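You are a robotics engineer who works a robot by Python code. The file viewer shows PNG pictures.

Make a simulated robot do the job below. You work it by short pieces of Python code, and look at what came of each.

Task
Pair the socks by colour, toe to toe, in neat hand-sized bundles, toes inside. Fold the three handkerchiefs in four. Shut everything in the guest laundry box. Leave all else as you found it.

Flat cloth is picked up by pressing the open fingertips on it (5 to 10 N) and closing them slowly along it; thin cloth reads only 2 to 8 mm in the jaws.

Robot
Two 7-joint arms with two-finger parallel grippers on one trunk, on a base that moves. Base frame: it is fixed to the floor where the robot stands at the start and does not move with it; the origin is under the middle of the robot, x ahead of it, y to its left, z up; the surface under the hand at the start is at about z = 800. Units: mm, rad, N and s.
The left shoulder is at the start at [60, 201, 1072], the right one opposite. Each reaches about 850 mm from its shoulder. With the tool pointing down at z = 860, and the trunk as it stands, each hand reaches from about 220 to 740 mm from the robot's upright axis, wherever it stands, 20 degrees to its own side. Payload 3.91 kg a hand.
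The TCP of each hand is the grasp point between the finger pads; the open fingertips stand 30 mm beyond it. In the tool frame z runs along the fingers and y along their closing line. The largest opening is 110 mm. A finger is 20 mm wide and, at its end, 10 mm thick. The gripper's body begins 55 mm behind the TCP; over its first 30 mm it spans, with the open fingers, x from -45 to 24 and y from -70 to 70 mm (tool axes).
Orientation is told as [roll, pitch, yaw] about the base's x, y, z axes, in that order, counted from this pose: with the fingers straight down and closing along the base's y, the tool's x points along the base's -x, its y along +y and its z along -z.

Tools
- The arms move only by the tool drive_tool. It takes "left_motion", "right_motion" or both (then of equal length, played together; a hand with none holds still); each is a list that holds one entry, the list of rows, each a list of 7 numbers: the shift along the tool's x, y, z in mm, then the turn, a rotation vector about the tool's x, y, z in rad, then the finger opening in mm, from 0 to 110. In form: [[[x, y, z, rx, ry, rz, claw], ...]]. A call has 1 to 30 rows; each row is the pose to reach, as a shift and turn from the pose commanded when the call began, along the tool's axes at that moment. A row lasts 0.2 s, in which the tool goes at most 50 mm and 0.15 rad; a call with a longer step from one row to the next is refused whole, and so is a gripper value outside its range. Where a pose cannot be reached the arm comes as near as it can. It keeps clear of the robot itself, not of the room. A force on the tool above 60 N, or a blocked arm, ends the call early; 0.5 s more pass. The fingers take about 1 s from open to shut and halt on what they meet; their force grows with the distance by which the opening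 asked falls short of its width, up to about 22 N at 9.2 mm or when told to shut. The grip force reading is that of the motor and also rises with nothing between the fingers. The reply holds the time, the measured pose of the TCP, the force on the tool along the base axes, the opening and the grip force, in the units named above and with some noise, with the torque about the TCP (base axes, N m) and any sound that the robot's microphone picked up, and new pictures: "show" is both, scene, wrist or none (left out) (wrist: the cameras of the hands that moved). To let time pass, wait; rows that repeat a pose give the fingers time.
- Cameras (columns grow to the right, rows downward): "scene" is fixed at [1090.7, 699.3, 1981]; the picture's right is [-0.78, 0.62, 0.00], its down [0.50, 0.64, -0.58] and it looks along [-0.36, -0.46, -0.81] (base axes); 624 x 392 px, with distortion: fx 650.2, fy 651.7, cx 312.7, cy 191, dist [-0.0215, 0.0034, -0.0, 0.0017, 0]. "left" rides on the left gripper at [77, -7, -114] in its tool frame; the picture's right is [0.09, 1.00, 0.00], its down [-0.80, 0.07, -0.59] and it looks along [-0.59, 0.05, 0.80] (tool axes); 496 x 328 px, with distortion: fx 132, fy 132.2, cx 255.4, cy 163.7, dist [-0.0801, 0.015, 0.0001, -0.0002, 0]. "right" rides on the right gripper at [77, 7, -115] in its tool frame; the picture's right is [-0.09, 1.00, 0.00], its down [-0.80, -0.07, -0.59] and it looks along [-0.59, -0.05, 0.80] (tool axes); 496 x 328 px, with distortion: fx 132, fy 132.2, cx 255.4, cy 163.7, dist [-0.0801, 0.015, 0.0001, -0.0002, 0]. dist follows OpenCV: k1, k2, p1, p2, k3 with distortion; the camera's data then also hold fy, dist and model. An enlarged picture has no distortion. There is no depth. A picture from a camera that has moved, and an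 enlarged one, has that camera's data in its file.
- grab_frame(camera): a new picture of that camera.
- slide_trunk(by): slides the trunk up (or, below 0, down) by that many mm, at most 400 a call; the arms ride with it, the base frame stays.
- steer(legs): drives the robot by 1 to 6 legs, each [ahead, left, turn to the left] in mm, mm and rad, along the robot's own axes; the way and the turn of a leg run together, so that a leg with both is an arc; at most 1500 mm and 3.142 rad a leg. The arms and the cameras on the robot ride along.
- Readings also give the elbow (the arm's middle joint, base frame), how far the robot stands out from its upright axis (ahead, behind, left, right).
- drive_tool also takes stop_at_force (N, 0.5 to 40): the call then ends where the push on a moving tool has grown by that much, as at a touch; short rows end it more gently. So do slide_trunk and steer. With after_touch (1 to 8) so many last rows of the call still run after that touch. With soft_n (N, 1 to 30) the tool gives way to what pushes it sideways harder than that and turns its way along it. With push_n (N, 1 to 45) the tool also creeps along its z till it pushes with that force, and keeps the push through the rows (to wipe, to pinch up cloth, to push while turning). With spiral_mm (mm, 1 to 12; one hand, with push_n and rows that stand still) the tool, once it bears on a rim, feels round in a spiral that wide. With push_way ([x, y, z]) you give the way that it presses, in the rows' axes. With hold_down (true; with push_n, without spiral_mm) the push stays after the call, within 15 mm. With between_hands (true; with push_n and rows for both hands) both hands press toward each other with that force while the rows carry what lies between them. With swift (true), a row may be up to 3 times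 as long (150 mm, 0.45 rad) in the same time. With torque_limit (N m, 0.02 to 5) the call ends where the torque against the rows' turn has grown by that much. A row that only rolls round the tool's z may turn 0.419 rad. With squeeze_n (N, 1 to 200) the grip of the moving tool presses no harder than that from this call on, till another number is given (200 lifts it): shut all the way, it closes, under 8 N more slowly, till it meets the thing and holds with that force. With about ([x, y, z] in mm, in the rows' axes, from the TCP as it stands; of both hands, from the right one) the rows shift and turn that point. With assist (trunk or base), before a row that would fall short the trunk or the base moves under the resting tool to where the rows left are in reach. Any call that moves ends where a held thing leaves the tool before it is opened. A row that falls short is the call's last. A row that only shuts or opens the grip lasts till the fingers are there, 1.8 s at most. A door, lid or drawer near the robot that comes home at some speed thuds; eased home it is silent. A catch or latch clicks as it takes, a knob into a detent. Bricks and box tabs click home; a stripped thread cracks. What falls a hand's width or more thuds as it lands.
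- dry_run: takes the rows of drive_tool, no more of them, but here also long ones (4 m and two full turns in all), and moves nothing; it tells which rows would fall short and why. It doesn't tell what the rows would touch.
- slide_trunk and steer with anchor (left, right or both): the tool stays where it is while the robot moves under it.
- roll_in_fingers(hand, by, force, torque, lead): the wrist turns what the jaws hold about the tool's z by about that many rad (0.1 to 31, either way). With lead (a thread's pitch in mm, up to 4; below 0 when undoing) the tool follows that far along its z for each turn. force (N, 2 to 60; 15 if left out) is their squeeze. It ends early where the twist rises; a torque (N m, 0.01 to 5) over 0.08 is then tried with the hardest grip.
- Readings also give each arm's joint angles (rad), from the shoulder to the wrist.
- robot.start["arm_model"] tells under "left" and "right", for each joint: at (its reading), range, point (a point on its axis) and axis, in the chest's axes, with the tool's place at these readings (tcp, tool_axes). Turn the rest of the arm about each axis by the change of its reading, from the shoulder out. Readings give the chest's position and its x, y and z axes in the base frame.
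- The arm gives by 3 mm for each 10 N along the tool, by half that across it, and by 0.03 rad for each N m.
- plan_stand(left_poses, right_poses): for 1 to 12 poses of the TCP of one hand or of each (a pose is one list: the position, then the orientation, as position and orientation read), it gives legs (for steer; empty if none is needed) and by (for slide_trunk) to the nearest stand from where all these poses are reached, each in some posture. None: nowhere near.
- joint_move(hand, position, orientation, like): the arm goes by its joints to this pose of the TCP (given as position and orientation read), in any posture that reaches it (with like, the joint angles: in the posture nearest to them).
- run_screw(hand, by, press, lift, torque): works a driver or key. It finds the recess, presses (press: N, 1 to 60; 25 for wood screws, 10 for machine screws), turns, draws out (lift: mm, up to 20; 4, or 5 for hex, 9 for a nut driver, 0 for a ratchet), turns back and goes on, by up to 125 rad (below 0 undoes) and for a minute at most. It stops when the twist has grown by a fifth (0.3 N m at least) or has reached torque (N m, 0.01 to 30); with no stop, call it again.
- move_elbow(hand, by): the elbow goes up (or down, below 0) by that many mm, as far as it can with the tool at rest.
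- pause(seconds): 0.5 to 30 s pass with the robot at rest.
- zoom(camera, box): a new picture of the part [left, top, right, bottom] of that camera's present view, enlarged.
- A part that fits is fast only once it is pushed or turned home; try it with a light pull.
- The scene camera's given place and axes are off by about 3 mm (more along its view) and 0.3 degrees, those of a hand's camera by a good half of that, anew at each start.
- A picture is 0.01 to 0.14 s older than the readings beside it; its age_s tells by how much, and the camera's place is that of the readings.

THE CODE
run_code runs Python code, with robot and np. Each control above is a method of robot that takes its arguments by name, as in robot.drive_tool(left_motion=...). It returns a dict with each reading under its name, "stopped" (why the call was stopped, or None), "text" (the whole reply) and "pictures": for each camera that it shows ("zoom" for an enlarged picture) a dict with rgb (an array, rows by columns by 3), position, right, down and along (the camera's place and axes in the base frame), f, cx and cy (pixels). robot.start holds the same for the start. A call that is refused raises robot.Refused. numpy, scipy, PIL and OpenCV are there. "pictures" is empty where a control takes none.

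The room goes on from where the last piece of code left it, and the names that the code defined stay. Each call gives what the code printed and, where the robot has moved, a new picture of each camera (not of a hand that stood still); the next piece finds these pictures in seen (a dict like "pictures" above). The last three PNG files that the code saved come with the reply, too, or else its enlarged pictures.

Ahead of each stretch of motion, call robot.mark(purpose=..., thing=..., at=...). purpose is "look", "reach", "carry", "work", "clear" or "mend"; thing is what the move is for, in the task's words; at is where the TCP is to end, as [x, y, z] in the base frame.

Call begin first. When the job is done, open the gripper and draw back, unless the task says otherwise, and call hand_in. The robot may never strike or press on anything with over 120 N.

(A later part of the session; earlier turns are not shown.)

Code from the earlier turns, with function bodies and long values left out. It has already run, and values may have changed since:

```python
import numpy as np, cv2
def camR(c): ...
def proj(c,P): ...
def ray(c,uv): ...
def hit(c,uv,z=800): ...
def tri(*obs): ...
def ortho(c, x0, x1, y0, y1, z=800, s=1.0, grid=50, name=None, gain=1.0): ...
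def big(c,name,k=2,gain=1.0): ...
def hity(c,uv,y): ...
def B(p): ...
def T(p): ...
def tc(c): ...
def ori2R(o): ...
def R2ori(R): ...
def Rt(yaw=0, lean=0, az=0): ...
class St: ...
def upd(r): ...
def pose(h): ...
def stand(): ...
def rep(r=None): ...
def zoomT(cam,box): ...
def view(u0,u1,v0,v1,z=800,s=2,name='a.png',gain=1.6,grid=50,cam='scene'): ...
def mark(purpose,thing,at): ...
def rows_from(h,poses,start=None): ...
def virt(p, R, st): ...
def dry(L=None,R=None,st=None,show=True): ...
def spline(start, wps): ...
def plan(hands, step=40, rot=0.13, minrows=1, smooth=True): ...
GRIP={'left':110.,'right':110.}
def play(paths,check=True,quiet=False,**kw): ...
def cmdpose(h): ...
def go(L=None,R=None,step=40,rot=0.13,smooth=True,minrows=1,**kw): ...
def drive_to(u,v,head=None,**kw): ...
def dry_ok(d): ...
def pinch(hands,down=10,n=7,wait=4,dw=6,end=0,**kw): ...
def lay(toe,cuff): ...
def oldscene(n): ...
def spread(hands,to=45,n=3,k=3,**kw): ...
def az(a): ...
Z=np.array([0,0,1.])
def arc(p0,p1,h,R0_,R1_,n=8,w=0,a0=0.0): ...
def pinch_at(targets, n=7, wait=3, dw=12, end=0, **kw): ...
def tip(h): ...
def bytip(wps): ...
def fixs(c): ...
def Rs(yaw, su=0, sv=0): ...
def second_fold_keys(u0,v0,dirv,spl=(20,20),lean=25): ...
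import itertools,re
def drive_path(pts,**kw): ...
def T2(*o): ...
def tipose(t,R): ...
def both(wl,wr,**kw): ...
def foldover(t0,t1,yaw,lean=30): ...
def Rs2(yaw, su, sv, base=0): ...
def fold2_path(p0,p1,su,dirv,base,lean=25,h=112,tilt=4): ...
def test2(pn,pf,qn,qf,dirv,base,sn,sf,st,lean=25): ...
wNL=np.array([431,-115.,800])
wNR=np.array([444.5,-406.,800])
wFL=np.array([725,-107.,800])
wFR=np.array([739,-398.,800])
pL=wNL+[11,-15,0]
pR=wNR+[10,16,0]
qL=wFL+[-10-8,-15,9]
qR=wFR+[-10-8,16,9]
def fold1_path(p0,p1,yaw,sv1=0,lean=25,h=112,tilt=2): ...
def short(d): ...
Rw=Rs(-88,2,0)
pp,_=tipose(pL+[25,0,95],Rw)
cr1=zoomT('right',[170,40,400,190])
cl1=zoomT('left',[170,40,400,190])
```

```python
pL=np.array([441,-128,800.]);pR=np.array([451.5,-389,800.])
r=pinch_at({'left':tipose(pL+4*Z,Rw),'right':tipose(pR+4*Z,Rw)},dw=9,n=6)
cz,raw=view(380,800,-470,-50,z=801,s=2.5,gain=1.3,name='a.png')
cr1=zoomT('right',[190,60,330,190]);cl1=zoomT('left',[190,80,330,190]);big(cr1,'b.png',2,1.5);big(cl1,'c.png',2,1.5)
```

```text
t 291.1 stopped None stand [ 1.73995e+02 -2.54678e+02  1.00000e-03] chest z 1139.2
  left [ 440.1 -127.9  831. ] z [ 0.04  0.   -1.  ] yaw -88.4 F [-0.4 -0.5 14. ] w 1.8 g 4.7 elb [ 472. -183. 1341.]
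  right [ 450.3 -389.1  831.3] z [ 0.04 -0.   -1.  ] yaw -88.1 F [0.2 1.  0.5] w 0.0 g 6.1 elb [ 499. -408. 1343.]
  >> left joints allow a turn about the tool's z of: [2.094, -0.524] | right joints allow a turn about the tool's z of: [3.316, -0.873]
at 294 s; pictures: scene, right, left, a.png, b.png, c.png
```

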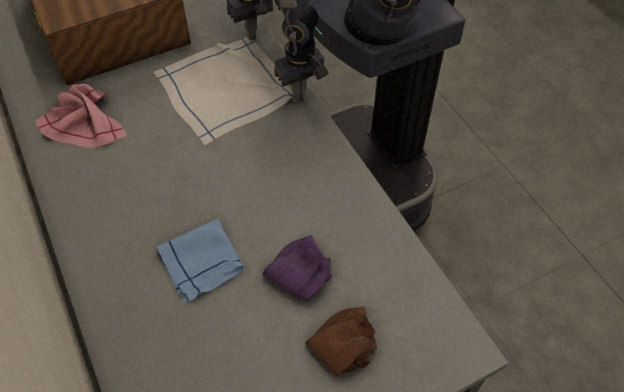

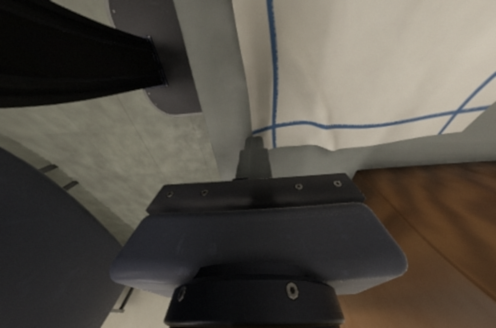

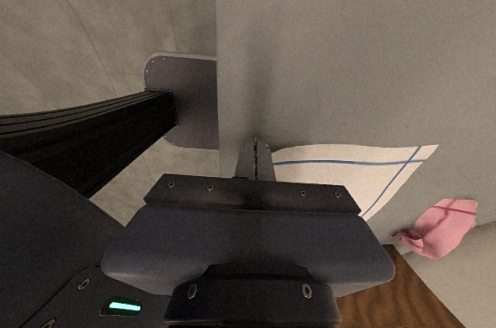

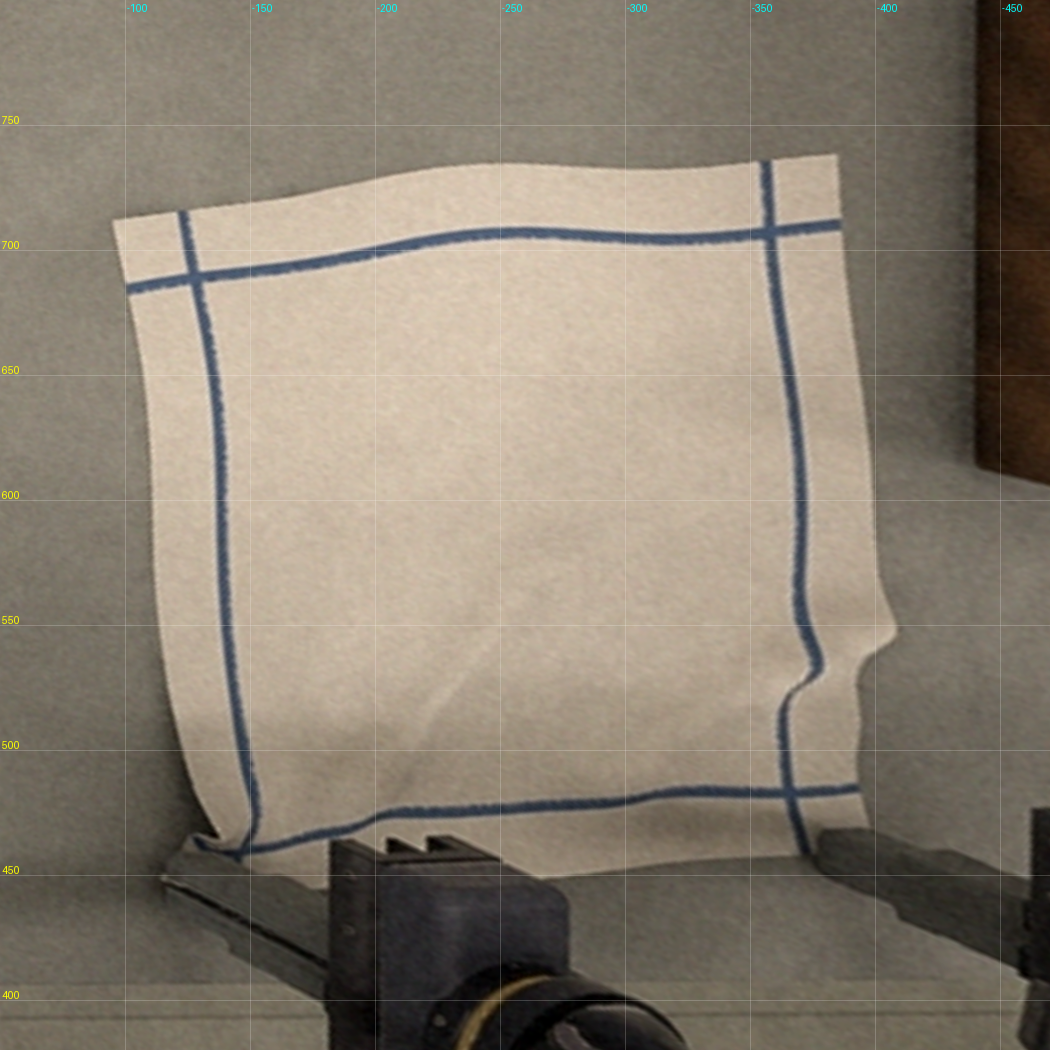

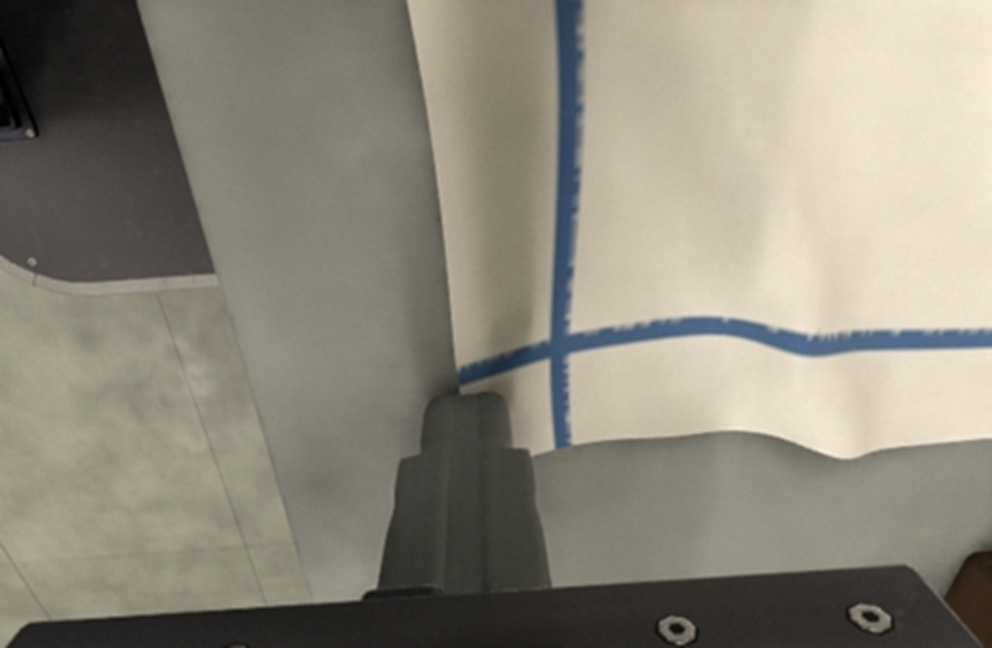

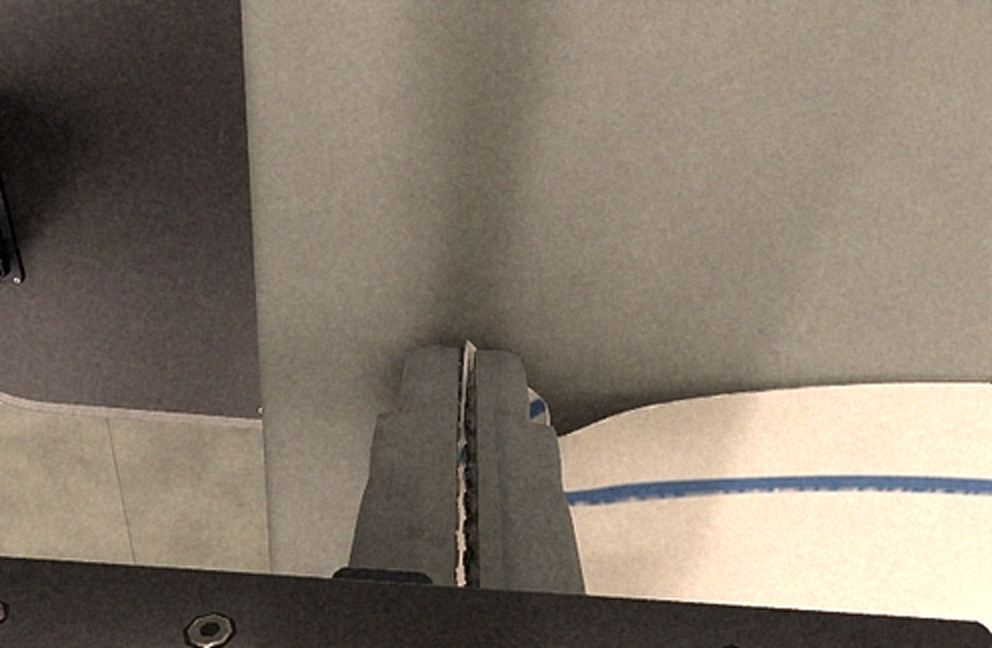

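```python
pR=np.array([461,-386,800.])
mark('mend','white handkerchief, corner',pR+30*Z)
t0=tip('right')
r=go(R=bytip([(t0+9*Z,Rw,0),(pR+12*Z,Rw,27)]),step=5,quiet=True)
r=pinch_at({'right':tipose(pR+2*Z,Rw)},dw=9,n=7,wait=5)
cz,raw=view(380,800,-470,-50,z=801,s=2.5,gain=1.3,name='a.png')
cr1=zoomT('right',[190,60,330,190]);big(cr1,'b.png',2,1.5)
```

```text
t 299.5 stopped None stand [ 1.73995e+02 -2.54678e+02  1.00000e-03] chest z 1139.3
  left [ 440.  -127.7  831. ] z [ 0.04  0.   -1.  ] yaw -88.4 F [-0.2 -0.2 11.7] w 1.8 g 4.4 elb [ 472. -183. 1341.]
  right [ 459.8 -385.9  831.6] z [ 0.04 -0.   -1.  ] yaw -88.0 F [0.3 0.1 0.3] w 0.0 g 17.3 elb [ 496. -402. 1345.]
  >> right joints allow a turn about the tool's z of: [3.316, -1.047]
at 302 s; pictures: scene, right, a.png, b.png
```

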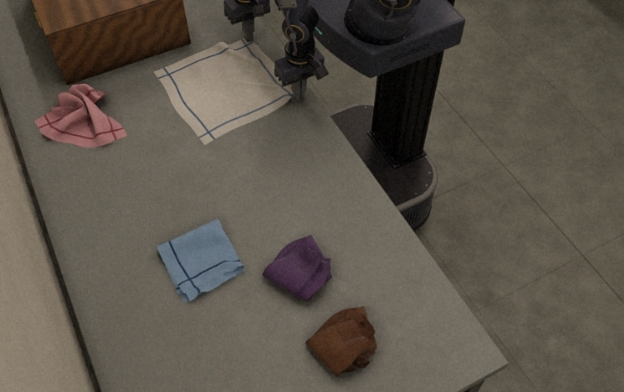

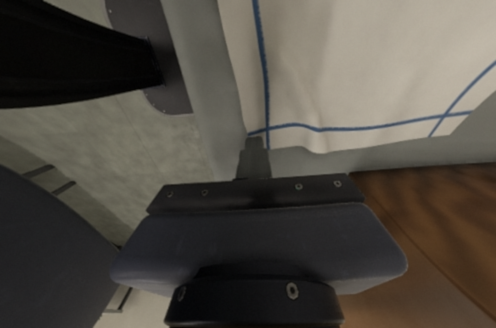

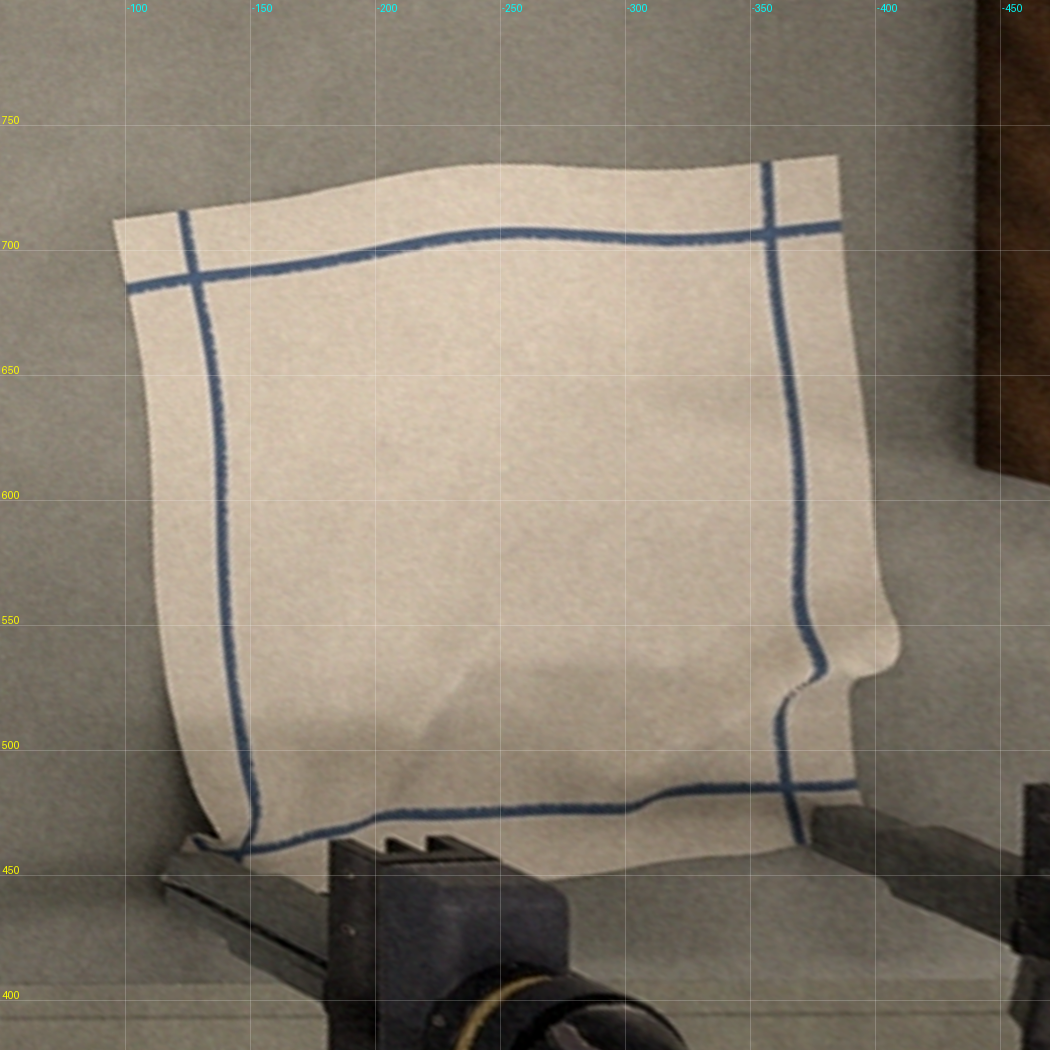

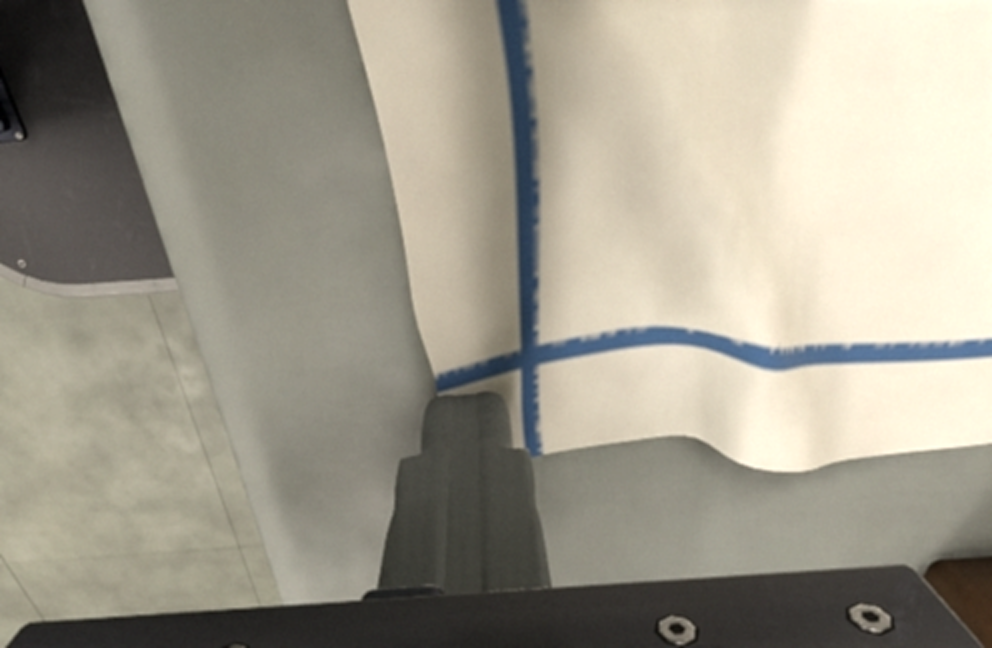

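```python
print(r['text'])
p,R,w=pose('right')
for dz in (2,5,10,20):
    print(dz,short(dry(R=[(p-dz*Z,R,0)],show=False)))
```

```text
t: 299.5
left_position: [407.5, -209.3, 831.0]
left_orientation: [0.037, 0.002, -1.735]
left_force: [-0.2, -0.2, 11.7]
left_mean force: [-0.25, -0.18, 6.58]
left_moment: [-0.05, -0.1, 0.0]
left_gripper_width: 1.8
left_grip_force: 4.4
left_joint angles: [-0.67, 1.127, -0.482, 2.405, -0.405, -0.246, -0.738]
left_elbow: [428.0, -270.0, 1341.0]
right_position: [377.7, -466.5, 831.6]
right_orientation: [0.038, -0.003, -1.728]
right_force: [0.3, 0.0, 0.3]
right_mean force: [-0.22, 0.02, 7.8]
right_moment: [0.01, 0.04, -0.01]
right_gripper_width: 0.0
right_grip_force: 17.3
right_joint angles: [-0.44, 1.03, -0.286, 2.353, 0.578, -0.194, 1.246]
right_elbow: [410.0, -489.0, 1345.0]
right joints allow a turn about the tool's z of: [3.316, -1.047]
trunk travel left (down, up): [-583.0, 7.0]
robot x, y, heading: [122.2, -283.2, -0.191]
stands out: [400.0, 290.0, 300.0, 300.0]
chest position: [122.3, -285.6, 1139.3]
chest axes: [[0.982, -0.1889, -0.0013], [0.1889, 0.982, 0.0002], [0.0013, -0.0005, 1.0]]
2 every row is in reach
5 every row is in reach
10 every row is in reach
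20 every row is in reach
at 308 s; pictures: scene
```

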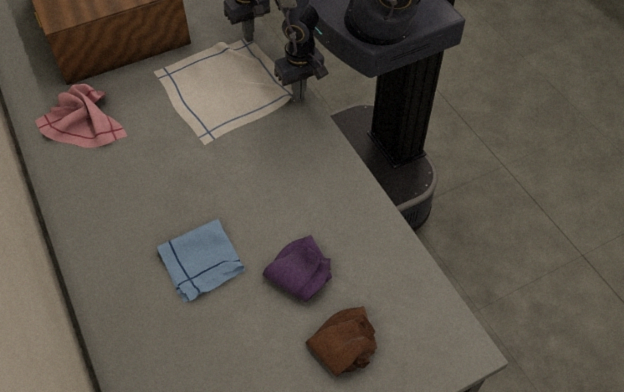

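```python
pR=np.array([467,-385,800.]);Rw2=Rs(-88,-1,0)
t0=tip('right');tl=tip('left')
St.last['left_force']=[0,0,6.5];St.last['right_force']=[0,0,6.5]
r=both([(tl+2*Z,Rw,0),(tl+3*Z,Rw,0)],[(t0+9*Z,Rw,0),(pR+12*Z,Rw2,30)],step=5)
r=pinch_at({'right':tipose(pR+2*Z,Rw2)},dw=10,n=8,wait=5)
print([l for l in r['text'].split('\n') if 'mean' in l])
cz,raw=view(380,800,-470,-50,z=801,s=2.5,gain=1.3,name='a.png')
cr1=zoomT('right',[190,60,330,190]);big(cr1,'b.png',2,1.5)
```

```text
t 314.5 stopped None stand [ 1.73995e+02 -2.54678e+02  1.00000e-03] chest z 1139.2
  left [ 440.6 -128.6  834. ] z [ 0.03 -0.   -1.  ] yaw -87.9 F [-0.1 -0.  -0.1] w 1.8 g 5.0 elb [ 471. -176. 1345.]
  right [ 467.2 -384.6  841.9] z [-0.02 -0.   -1.  ] yaw -88.0 F [ 0.1  0.2 -0.1] w 30.1 g 0.1 elb [ 480. -387. 1359.]
  >> left joints allow a turn about the tool's z of: [1.92, -0.524] | right joints allow a turn about the tool's z of: [2.793, -5.411]
t 317.3 stopped None stand [ 1.73995e+02 -2.54678e+02  1.00000e-03] chest z 1139.1
  left [ 440.6 -128.5  833.8] z [ 0.03 -0.   -1.  ] yaw -87.9 F [-0.1 -0.2  0.3] w 1.8 g 5.3 elb [ 471. -176. 1345.]
  right [ 468.5 -385.1  831.1] z [-0.01 -0.   -1.  ] yaw -87.6 F [1.4 0.1 5.6] w 0.0 g 13.7 elb [ 490. -390. 1348.]
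  >> right joints allow a turn about the tool's z of: [2.793, -4.189]
['left_mean force: [-0.22, -0.12, 0.21]', 'right_mean force: [0.5, -0.24, 9.08]']
at 317 s; pictures: scene, right, a.png, b.png
```

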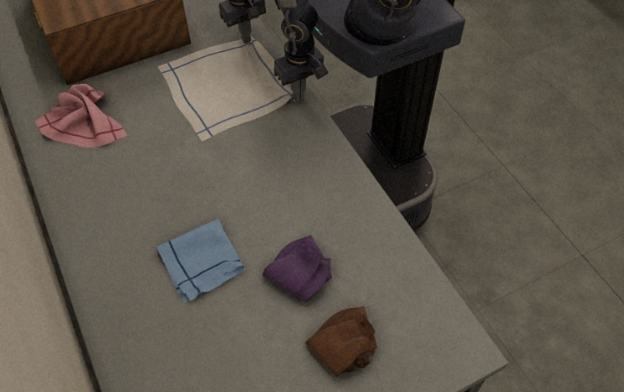

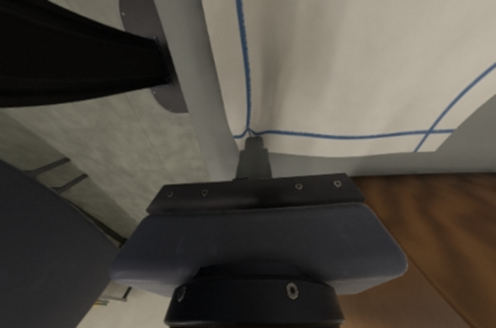

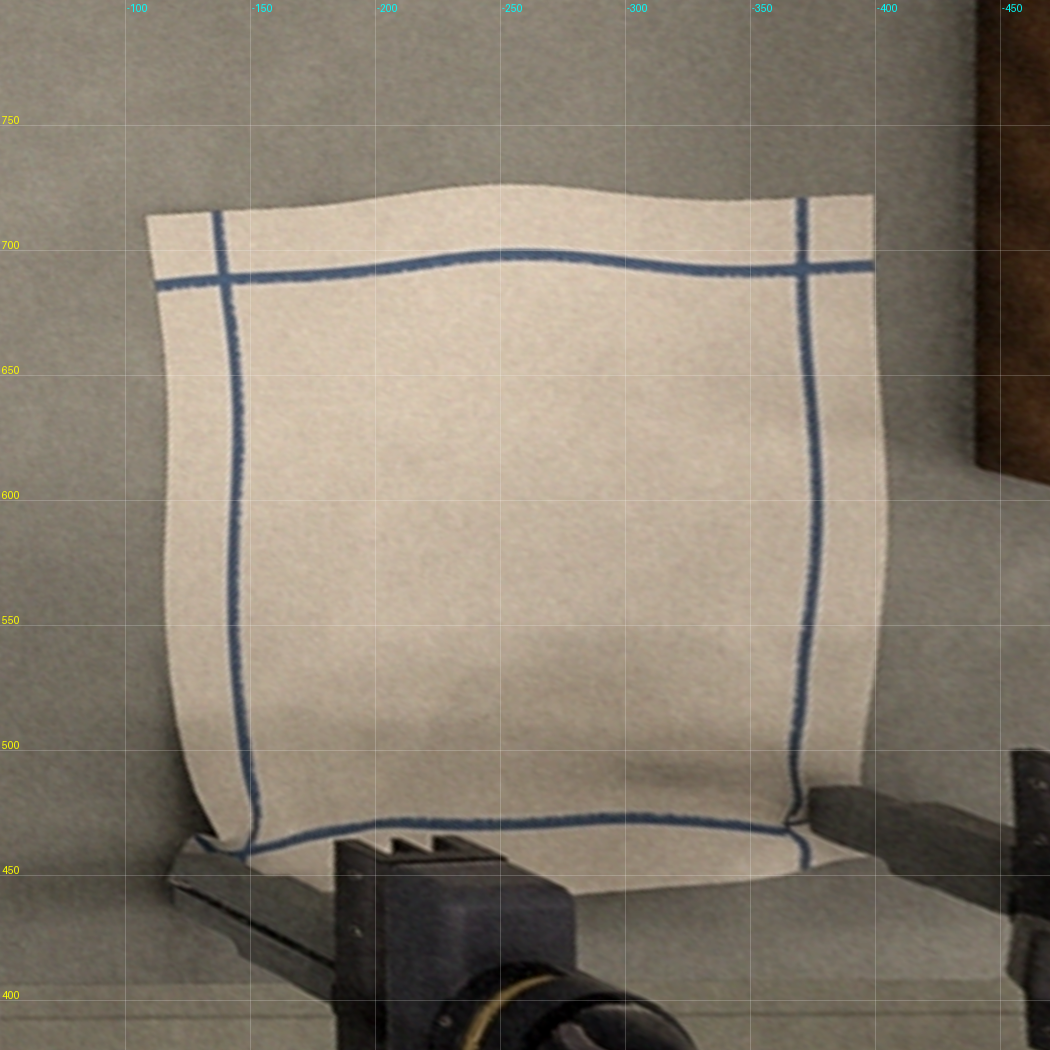

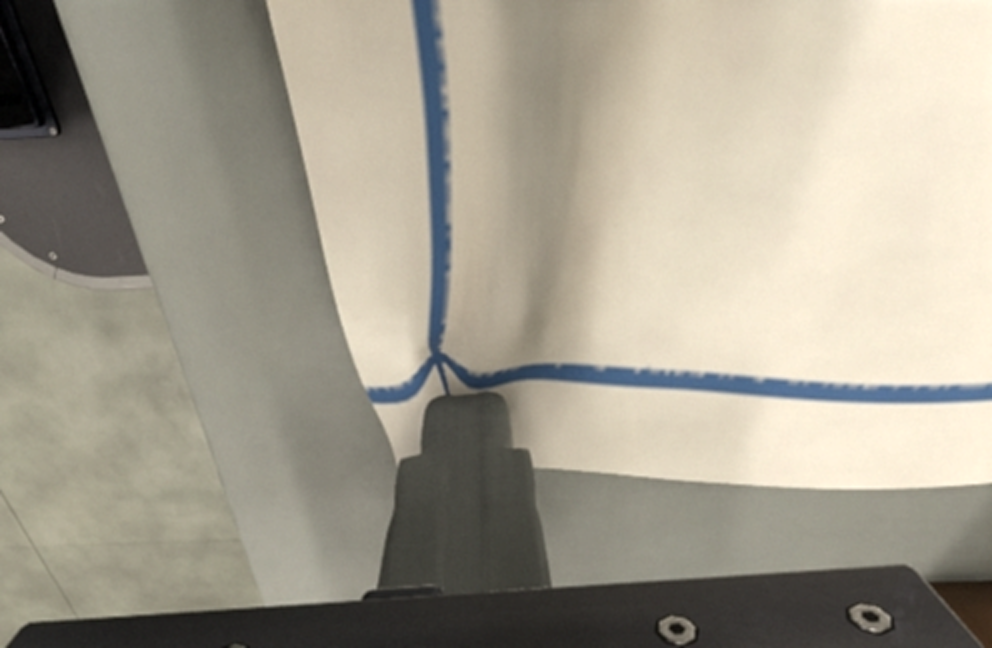

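```python
print(hit(cr1,np.array([368,398])/2,801),hit(cr1,np.array([545,468])/2,801))
pR=np.array([466,-386,800.]);Rw2=Rs(-88,0.2,0)
t0=tip('right');St.last['right_force']=[0,0,8]
r=go(R=bytip([(t0+9*Z,Rw2,0),(pR+11*Z,Rw2,27)]),step=5)
r=pinch_at({'right':tipose(pR+2*Z,Rw2)},dw=5.5,n=9,wait=5)
print([l for l in r['text'].split('\n') if 'mean' in l])
cz,raw=view(380,800,-470,-50,z=801,s=2.5,gain=1.3,name='a.png')
cr1=zoomT('right',[190,60,330,190]);big(cr1,'b.png',2,1.5)
```

```text
[ 442.32817402 -374.25898153  801.        ] [ 487.5247644  -396.73572443  801.        ]
t 318.5 stopped None stand [ 1.73995e+02 -2.54678e+02  1.00000e-03] chest z 1139.2
  left [ 440.6 -128.5  834. ] z [ 0.03 -0.   -1.  ] yaw -87.9 F [-0.3  0.   0.4] w 1.8 g 4.4 elb [ 471. -176. 1345.]
  right [ 465.9 -386.2  841.2] z [-0.  0. -1.] yaw -88.1 F [0.4 0.3 0.2] w 27.0 g 0.0 elb [ 483. -394. 1358.]
  >> right joints allow a turn about the tool's z of: [2.793, -4.363]
t 322.1 stopped None stand [ 1.73995e+02 -2.54678e+02  1.00000e-03] chest z 1139.2
  left [ 440.5 -128.5  833.9] z [ 0.03 -0.   -1.  ] yaw -87.9 F [-0.3  0.   0.1] w 1.8 g 4.6 elb [ 472. -176. 1345.]
  right [ 465.2 -385.7  831.1] z [ 0.01 -0.   -1.  ] yaw -87.9 F [ 0.3 -1.   9.6] w 2.1 g 21.9 elb [ 492. -395. 1347.]
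  >> right joints allow a turn about the tool's z of: [2.793, -3.665]
['left_mean force: [-0.31, -0.08, 0.11]', 'right_mean force: [0.06, -0.61, 9.89]']
at 322 s; pictures: scene, right, a.png, b.png
```

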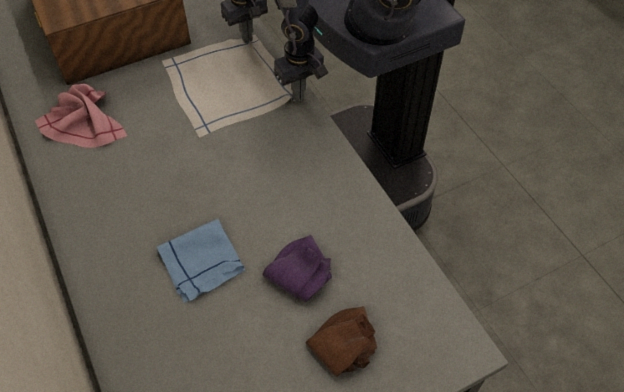

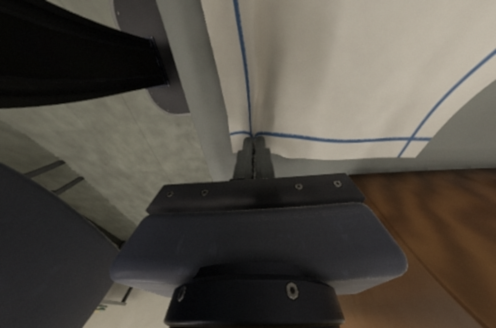

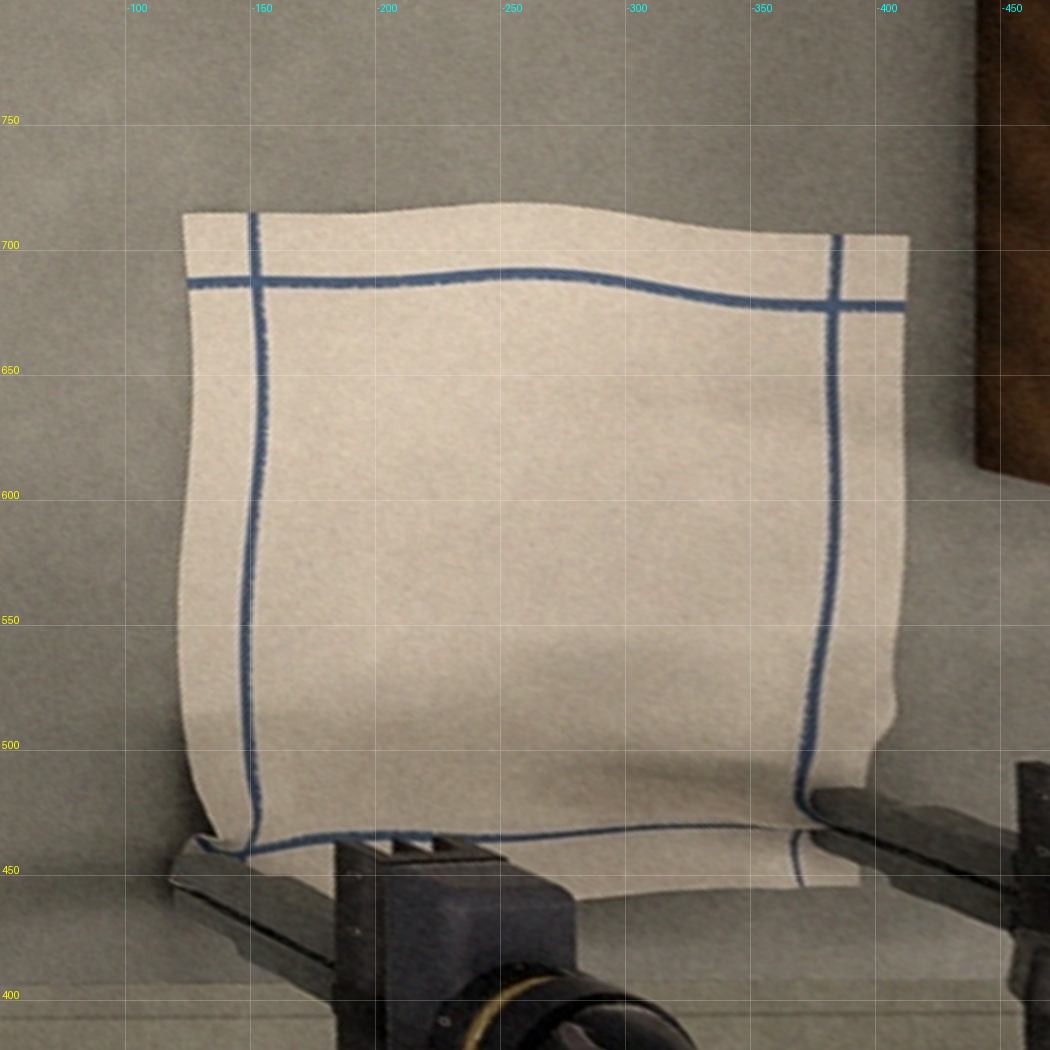

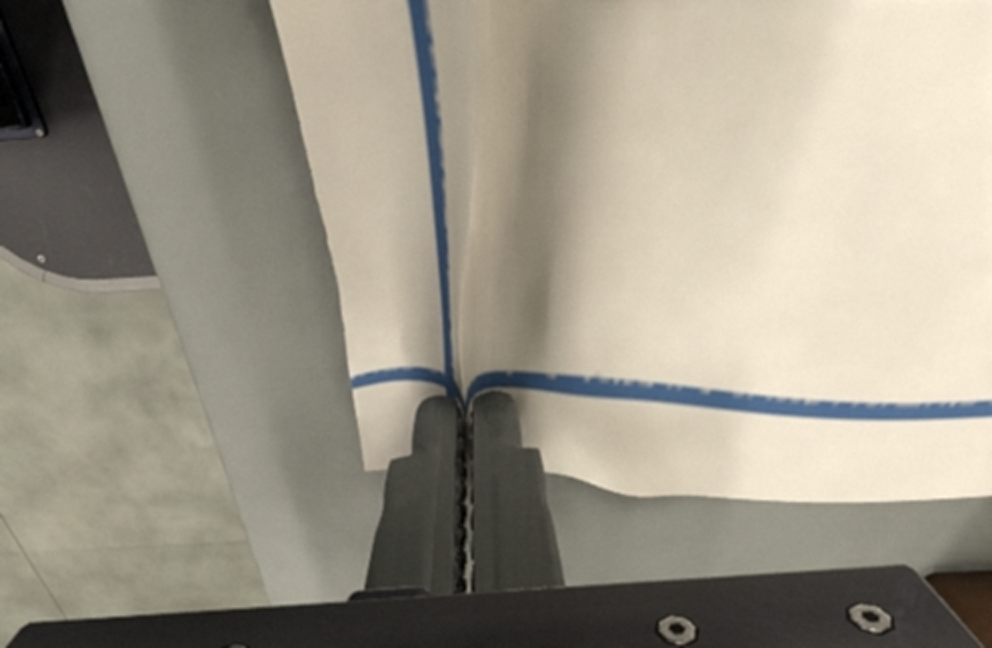

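```python
t0=tip('right');St.last['right_force']=[0,0,9.5]
r=go(R=bytip([(t0+2*Z,Rw2,14),(t0+[-3,0,7],Rw2,24),(t0+[-12,0,13],Rw2,24)]),step=[2,4,8])
cr1=zoomT('right',[190,60,330,190]);big(cr1,'b.png',2,1.5)
ortho(cr1,400,520,-450,-330,z=801,s=5,name='a.png',gain=1.2,grid=10);
```

```text
t 323.6 stopped None stand [ 1.73995e+02 -2.54678e+02  1.00000e-03] chest z 1139.2
  left [ 440.4 -128.5  834. ] z [ 0.03 -0.   -1.  ] yaw -87.9 F [-0.2 -0.   0.1] w 1.8 g 4.5 elb [ 471. -176. 1345.]
  right [ 453.4 -385.9  844.8] z [ 0.  0. -1.] yaw -88.2 F [0.3 0.1 0.2] w 24.2 g 0.0 elb [ 482. -398. 1361.]
  >> right joints allow a turn about the tool's z of: [2.618, -1.047]
at 324 s; pictures: scene, right, b.png, a.png
```

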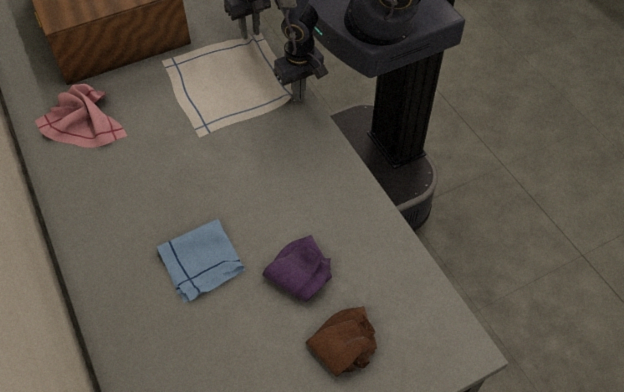

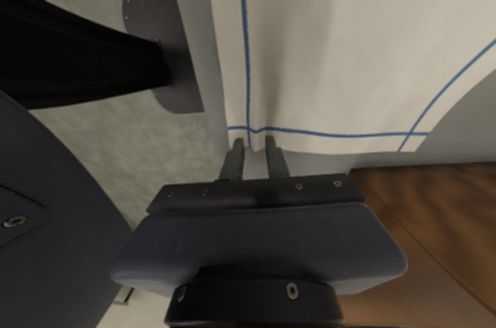

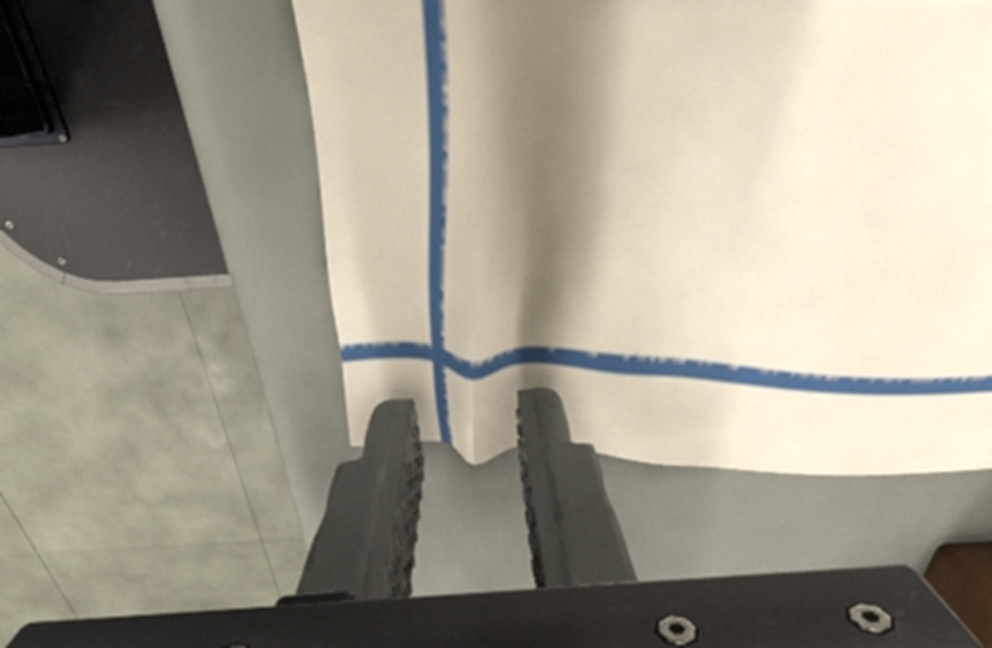

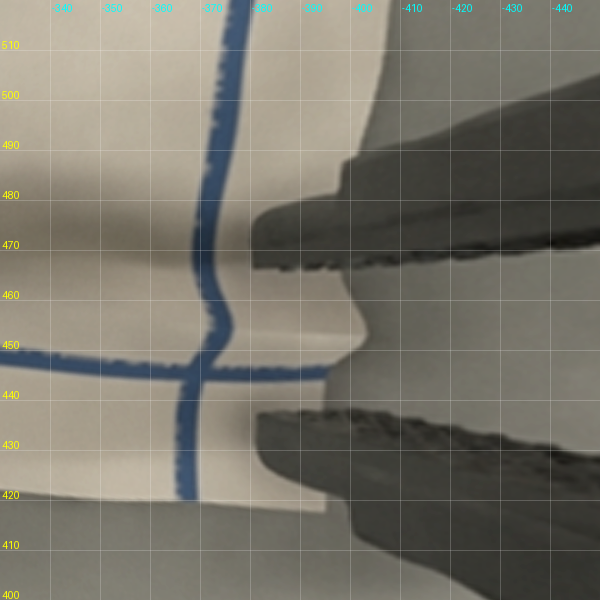

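```python
pR=np.array([435.5,-381,800.]);Rw2=Rs(-88,0.4,0)
print(short(dry(R=bytip([(pR-2*Z,Rw2,22)]),show=False)))
r=go(R=bytip([(pR+13*Z,Rw2,23)]),step=9,quiet=True)
r=pinch_at({'right':tipose(pR+2*Z,Rw2)},dw=5.8,n=9,wait=5)
cz,raw=view(380,800,-470,-50,z=801,s=2.5,gain=1.3,name='a.png')
cr1=zoomT('right',[190,60,330,190]);big(cr1,'b.png',2,1.5)
```

```text
every row is in reach
t 326.1 stopped stopped in row 4 (right hand): the force on the tool passed its limit at 82 N (the readings are from after the stop); the commanded pose is now the measured one stand [ 1.73995e+02 -2.54678e+02  1.00000e-03] chest z 1139.1
  left [ 440.5 -128.4  833.8] z [ 0.03 -0.   -1.  ] yaw -87.9 F [-0.5 -0.1  0. ] w 1.8 g 4.5 elb [ 471. -176. 1345.]
  right [ 435.9 -381.2  831.3] z [ 0.01 -0.01 -1.  ] yaw -87.7 F [ 0.4 -0.   2. ] w 21.1 g 0.0 elb [ 497. -396. 1342.]
  >> right joints allow a turn about the tool's z of: [3.142, -0.698] | stops so far: 1, the hardest at 82 N | stopped in row 4 (right hand): the force on the tool passed its limit at 82 N (the readings are from after the stop); the commanded pose is now the measured one
at 326 s; hardest force stop 82 N; pictures: scene, right, a.png, b.png
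```

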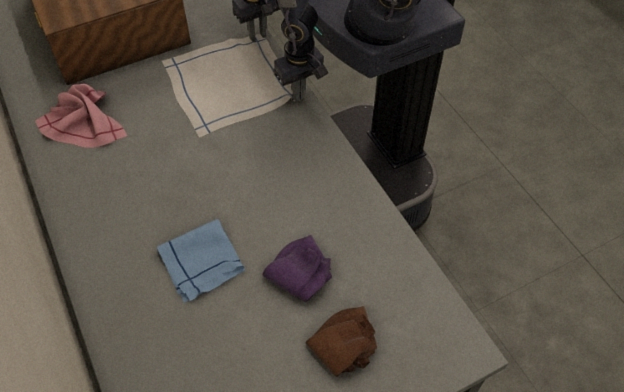

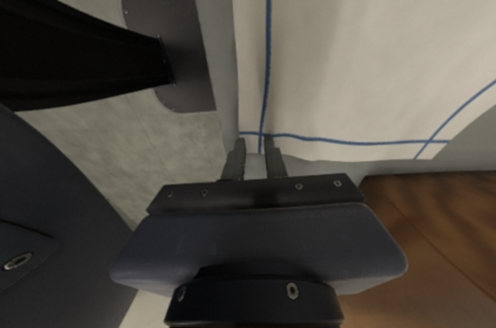

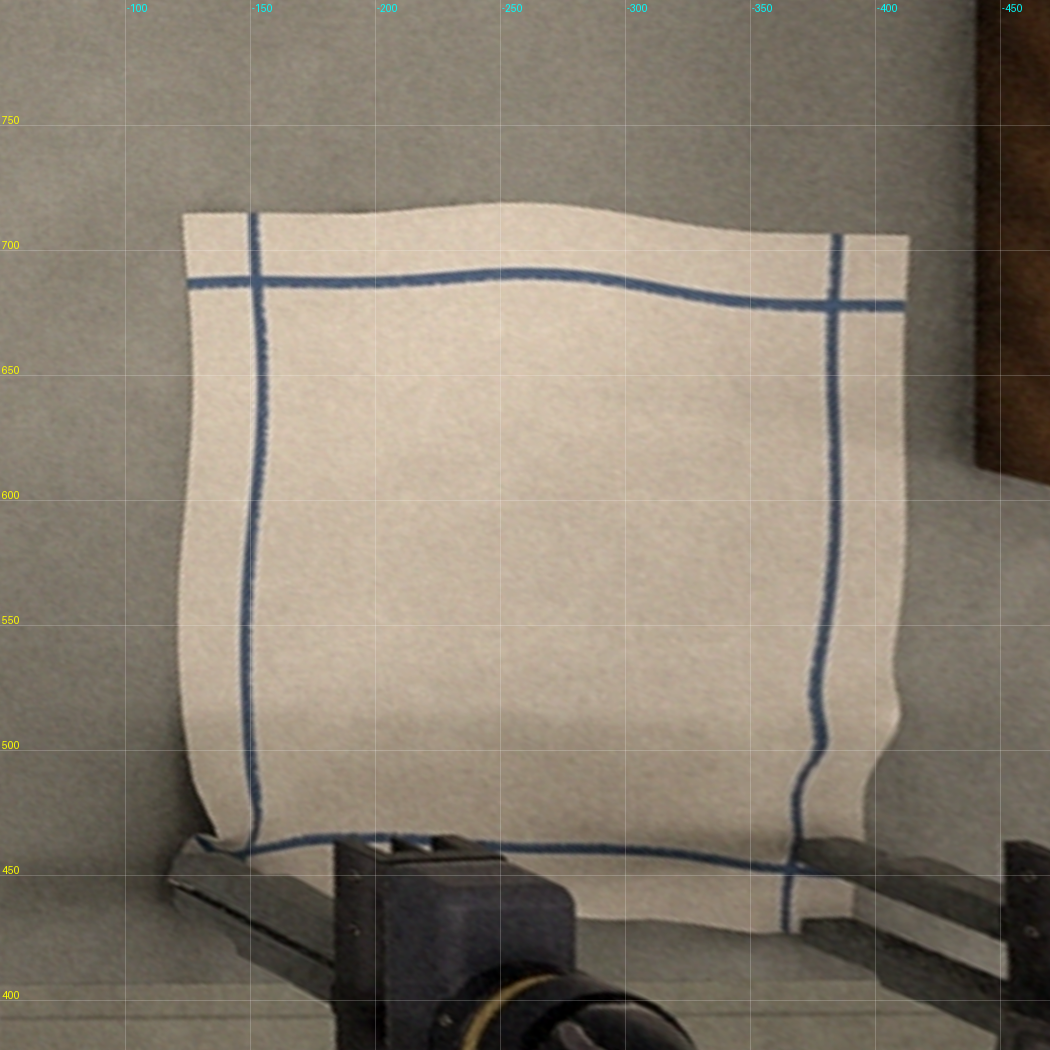

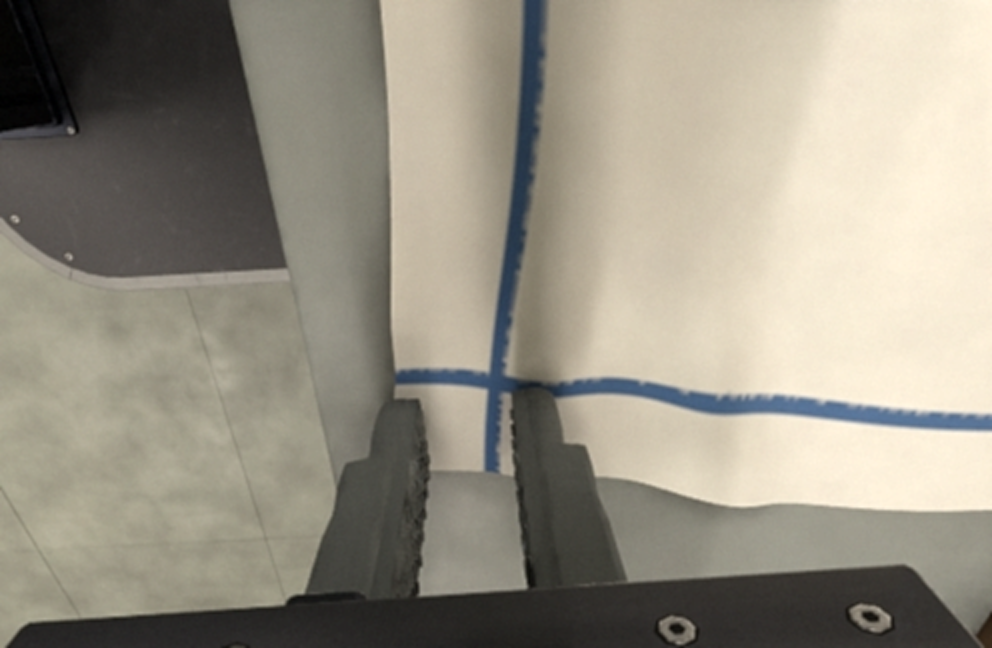

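```python
GRIP['right']=21.0
rows=[[0,0,0,0,0,0,21.0]]*4+[[0,0,0,0,0,0,w] for w in (16.,11.,5.5,0.)]
r=upd(robot.drive_tool(right_motion=[rows],push_n=7));GRIP['right']=0;rep(r)
print([l for l in r['text'].split('\n') if 'mean' in l])
cz,raw=view(380,800,-470,-50,z=801,s=2.5,gain=1.3,name='a.png')
cr1=zoomT('right',[190,60,330,190]);big(cr1,'b.png',2,1.5)
```

```text
t 333.0 stopped None stand [ 1.73995e+02 -2.54678e+02  1.00000e-03] chest z 1139.2
  left [ 440.5 -128.5  833.8] z [ 0.03 -0.   -1.  ] yaw -87.9 F [-0.5  0.   0.1] w 1.8 g 4.5 elb [ 472. -176. 1345.]
  right [ 435.6 -381.   831.1] z [ 0.   -0.01 -1.  ] yaw -87.6 F [-0.5 -0.1  5.6] w 0.0 g 11.4 elb [ 497. -396. 1342.]
  >> right joints allow a turn about the tool's z of: [3.142, -0.698] | stops so far: 1, the hardest at 82 N
['left_mean force: [-0.43, 0.03, 0.09]', 'right_mean force: [0.14, 0.13, 6.81]']
at 333 s; pictures: scene, right, a.png, b.png
```

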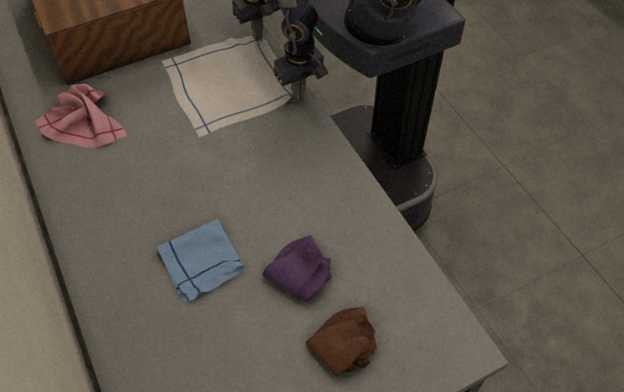

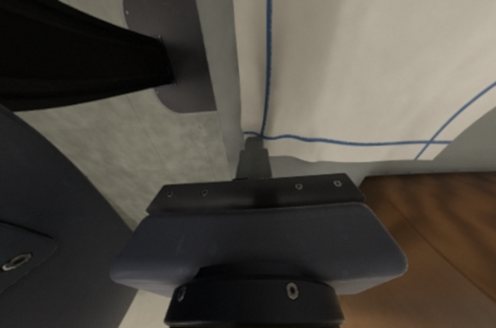

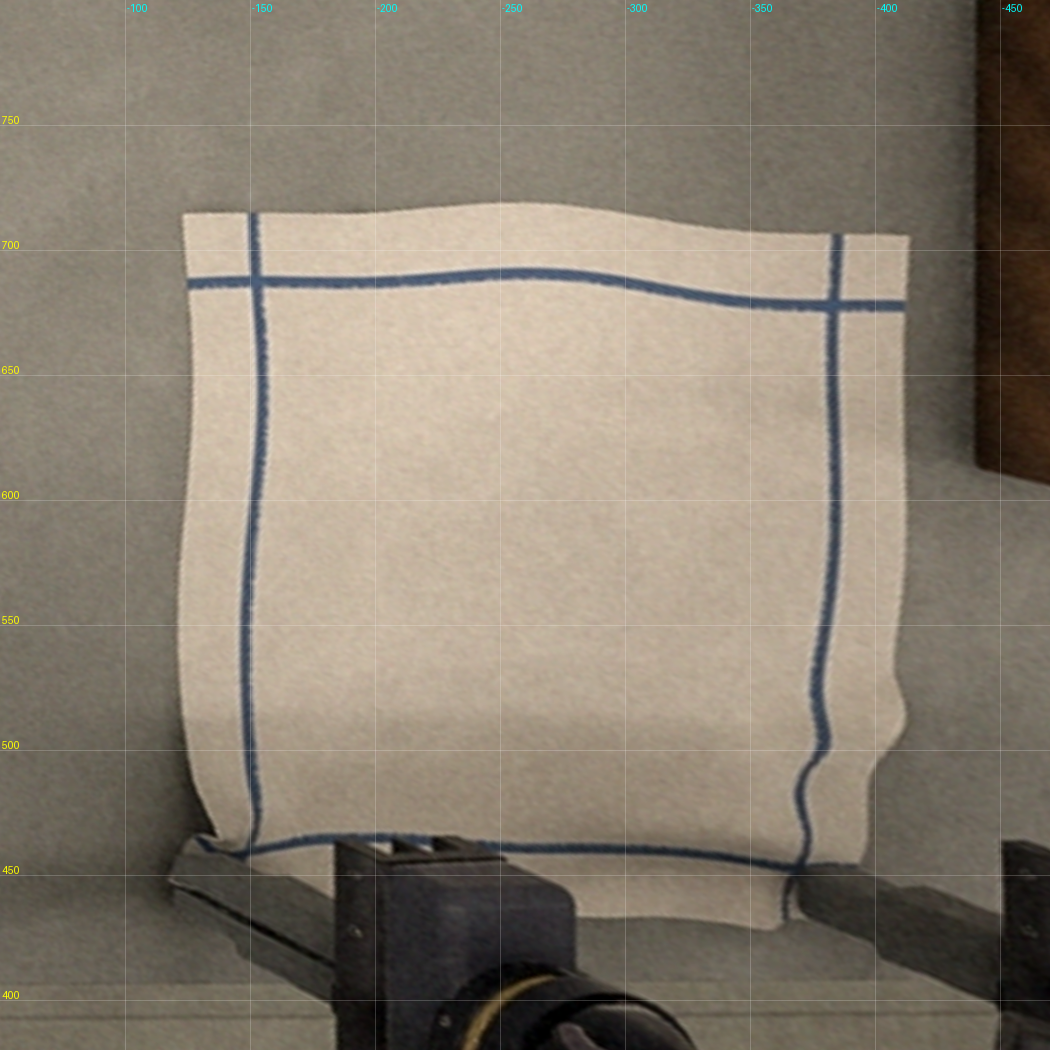

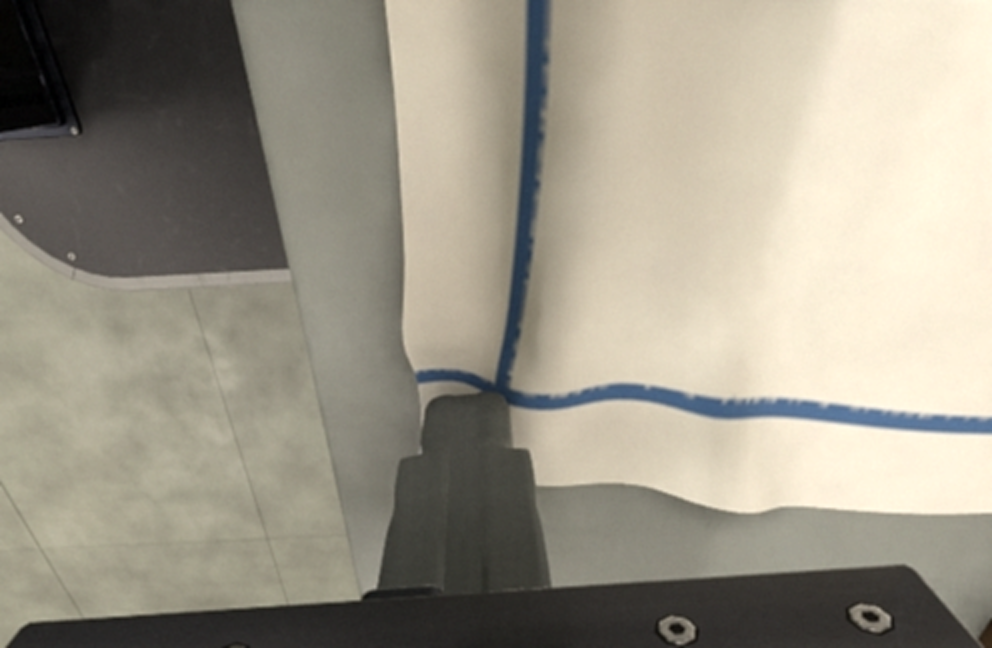

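```python
def pinch2(hands,n=8,wait=4,dw=6):
    args={};k=int(np.ceil(max(GRIP[h] for h in hands)/dw))
    for h in hands:
        w=GRIP[h];args[h+'_motion']=[[[0,0,0,0,0,0,w]]*wait+[[0,0,0,0,0,0,float(x)] for x in np.linspace(w,0,k+1)[1:]]]
    r=upd(robot.drive_tool(**args,push_n=n))
    for h in hands: GRIP[h]=0
    rep(r);print([l for l in r['text'].split('\n') if 'mean' in l]);return r
t0=tip('right');St.last['right_force']=[0,0,6.8]
Rw2=Rs(-88,0.2,0)
r=go(R=bytip([(t0+9*Z,Rw2,0),(np.array([447,-381,813.]),Rw2,31)]),step=5)
cr1=zoomT('right',[190,60,330,190]);big(cr1,'b.png',2,1.5)
ortho(cr1,400,520,-450,-330,z=801,s=5,name='a.png',gain=1.2,grid=10);
```

```text
t 335.0 stopped None stand [ 1.73995e+02 -2.54678e+02  1.00000e-03] chest z 1139.2
  left [ 440.6 -128.5  833.9] z [ 0.03 -0.   -1.  ] yaw -87.9 F [-0.3 -0.1  0.1] w 1.8 g 4.7 elb [ 471. -177. 1345.]
  right [ 446.2 -381.   842.8] z [ 0.  0. -1.] yaw -88.2 F [0.4 0.1 0.3] w 30.7 g 0.0 elb [ 483. -394. 1358.]
  >> right joints allow a turn about the tool's z of: [2.618, -0.873] | stops so far: 1, the hardest at 82 N
at 335 s; pictures: scene, right, b.png, a.png
```

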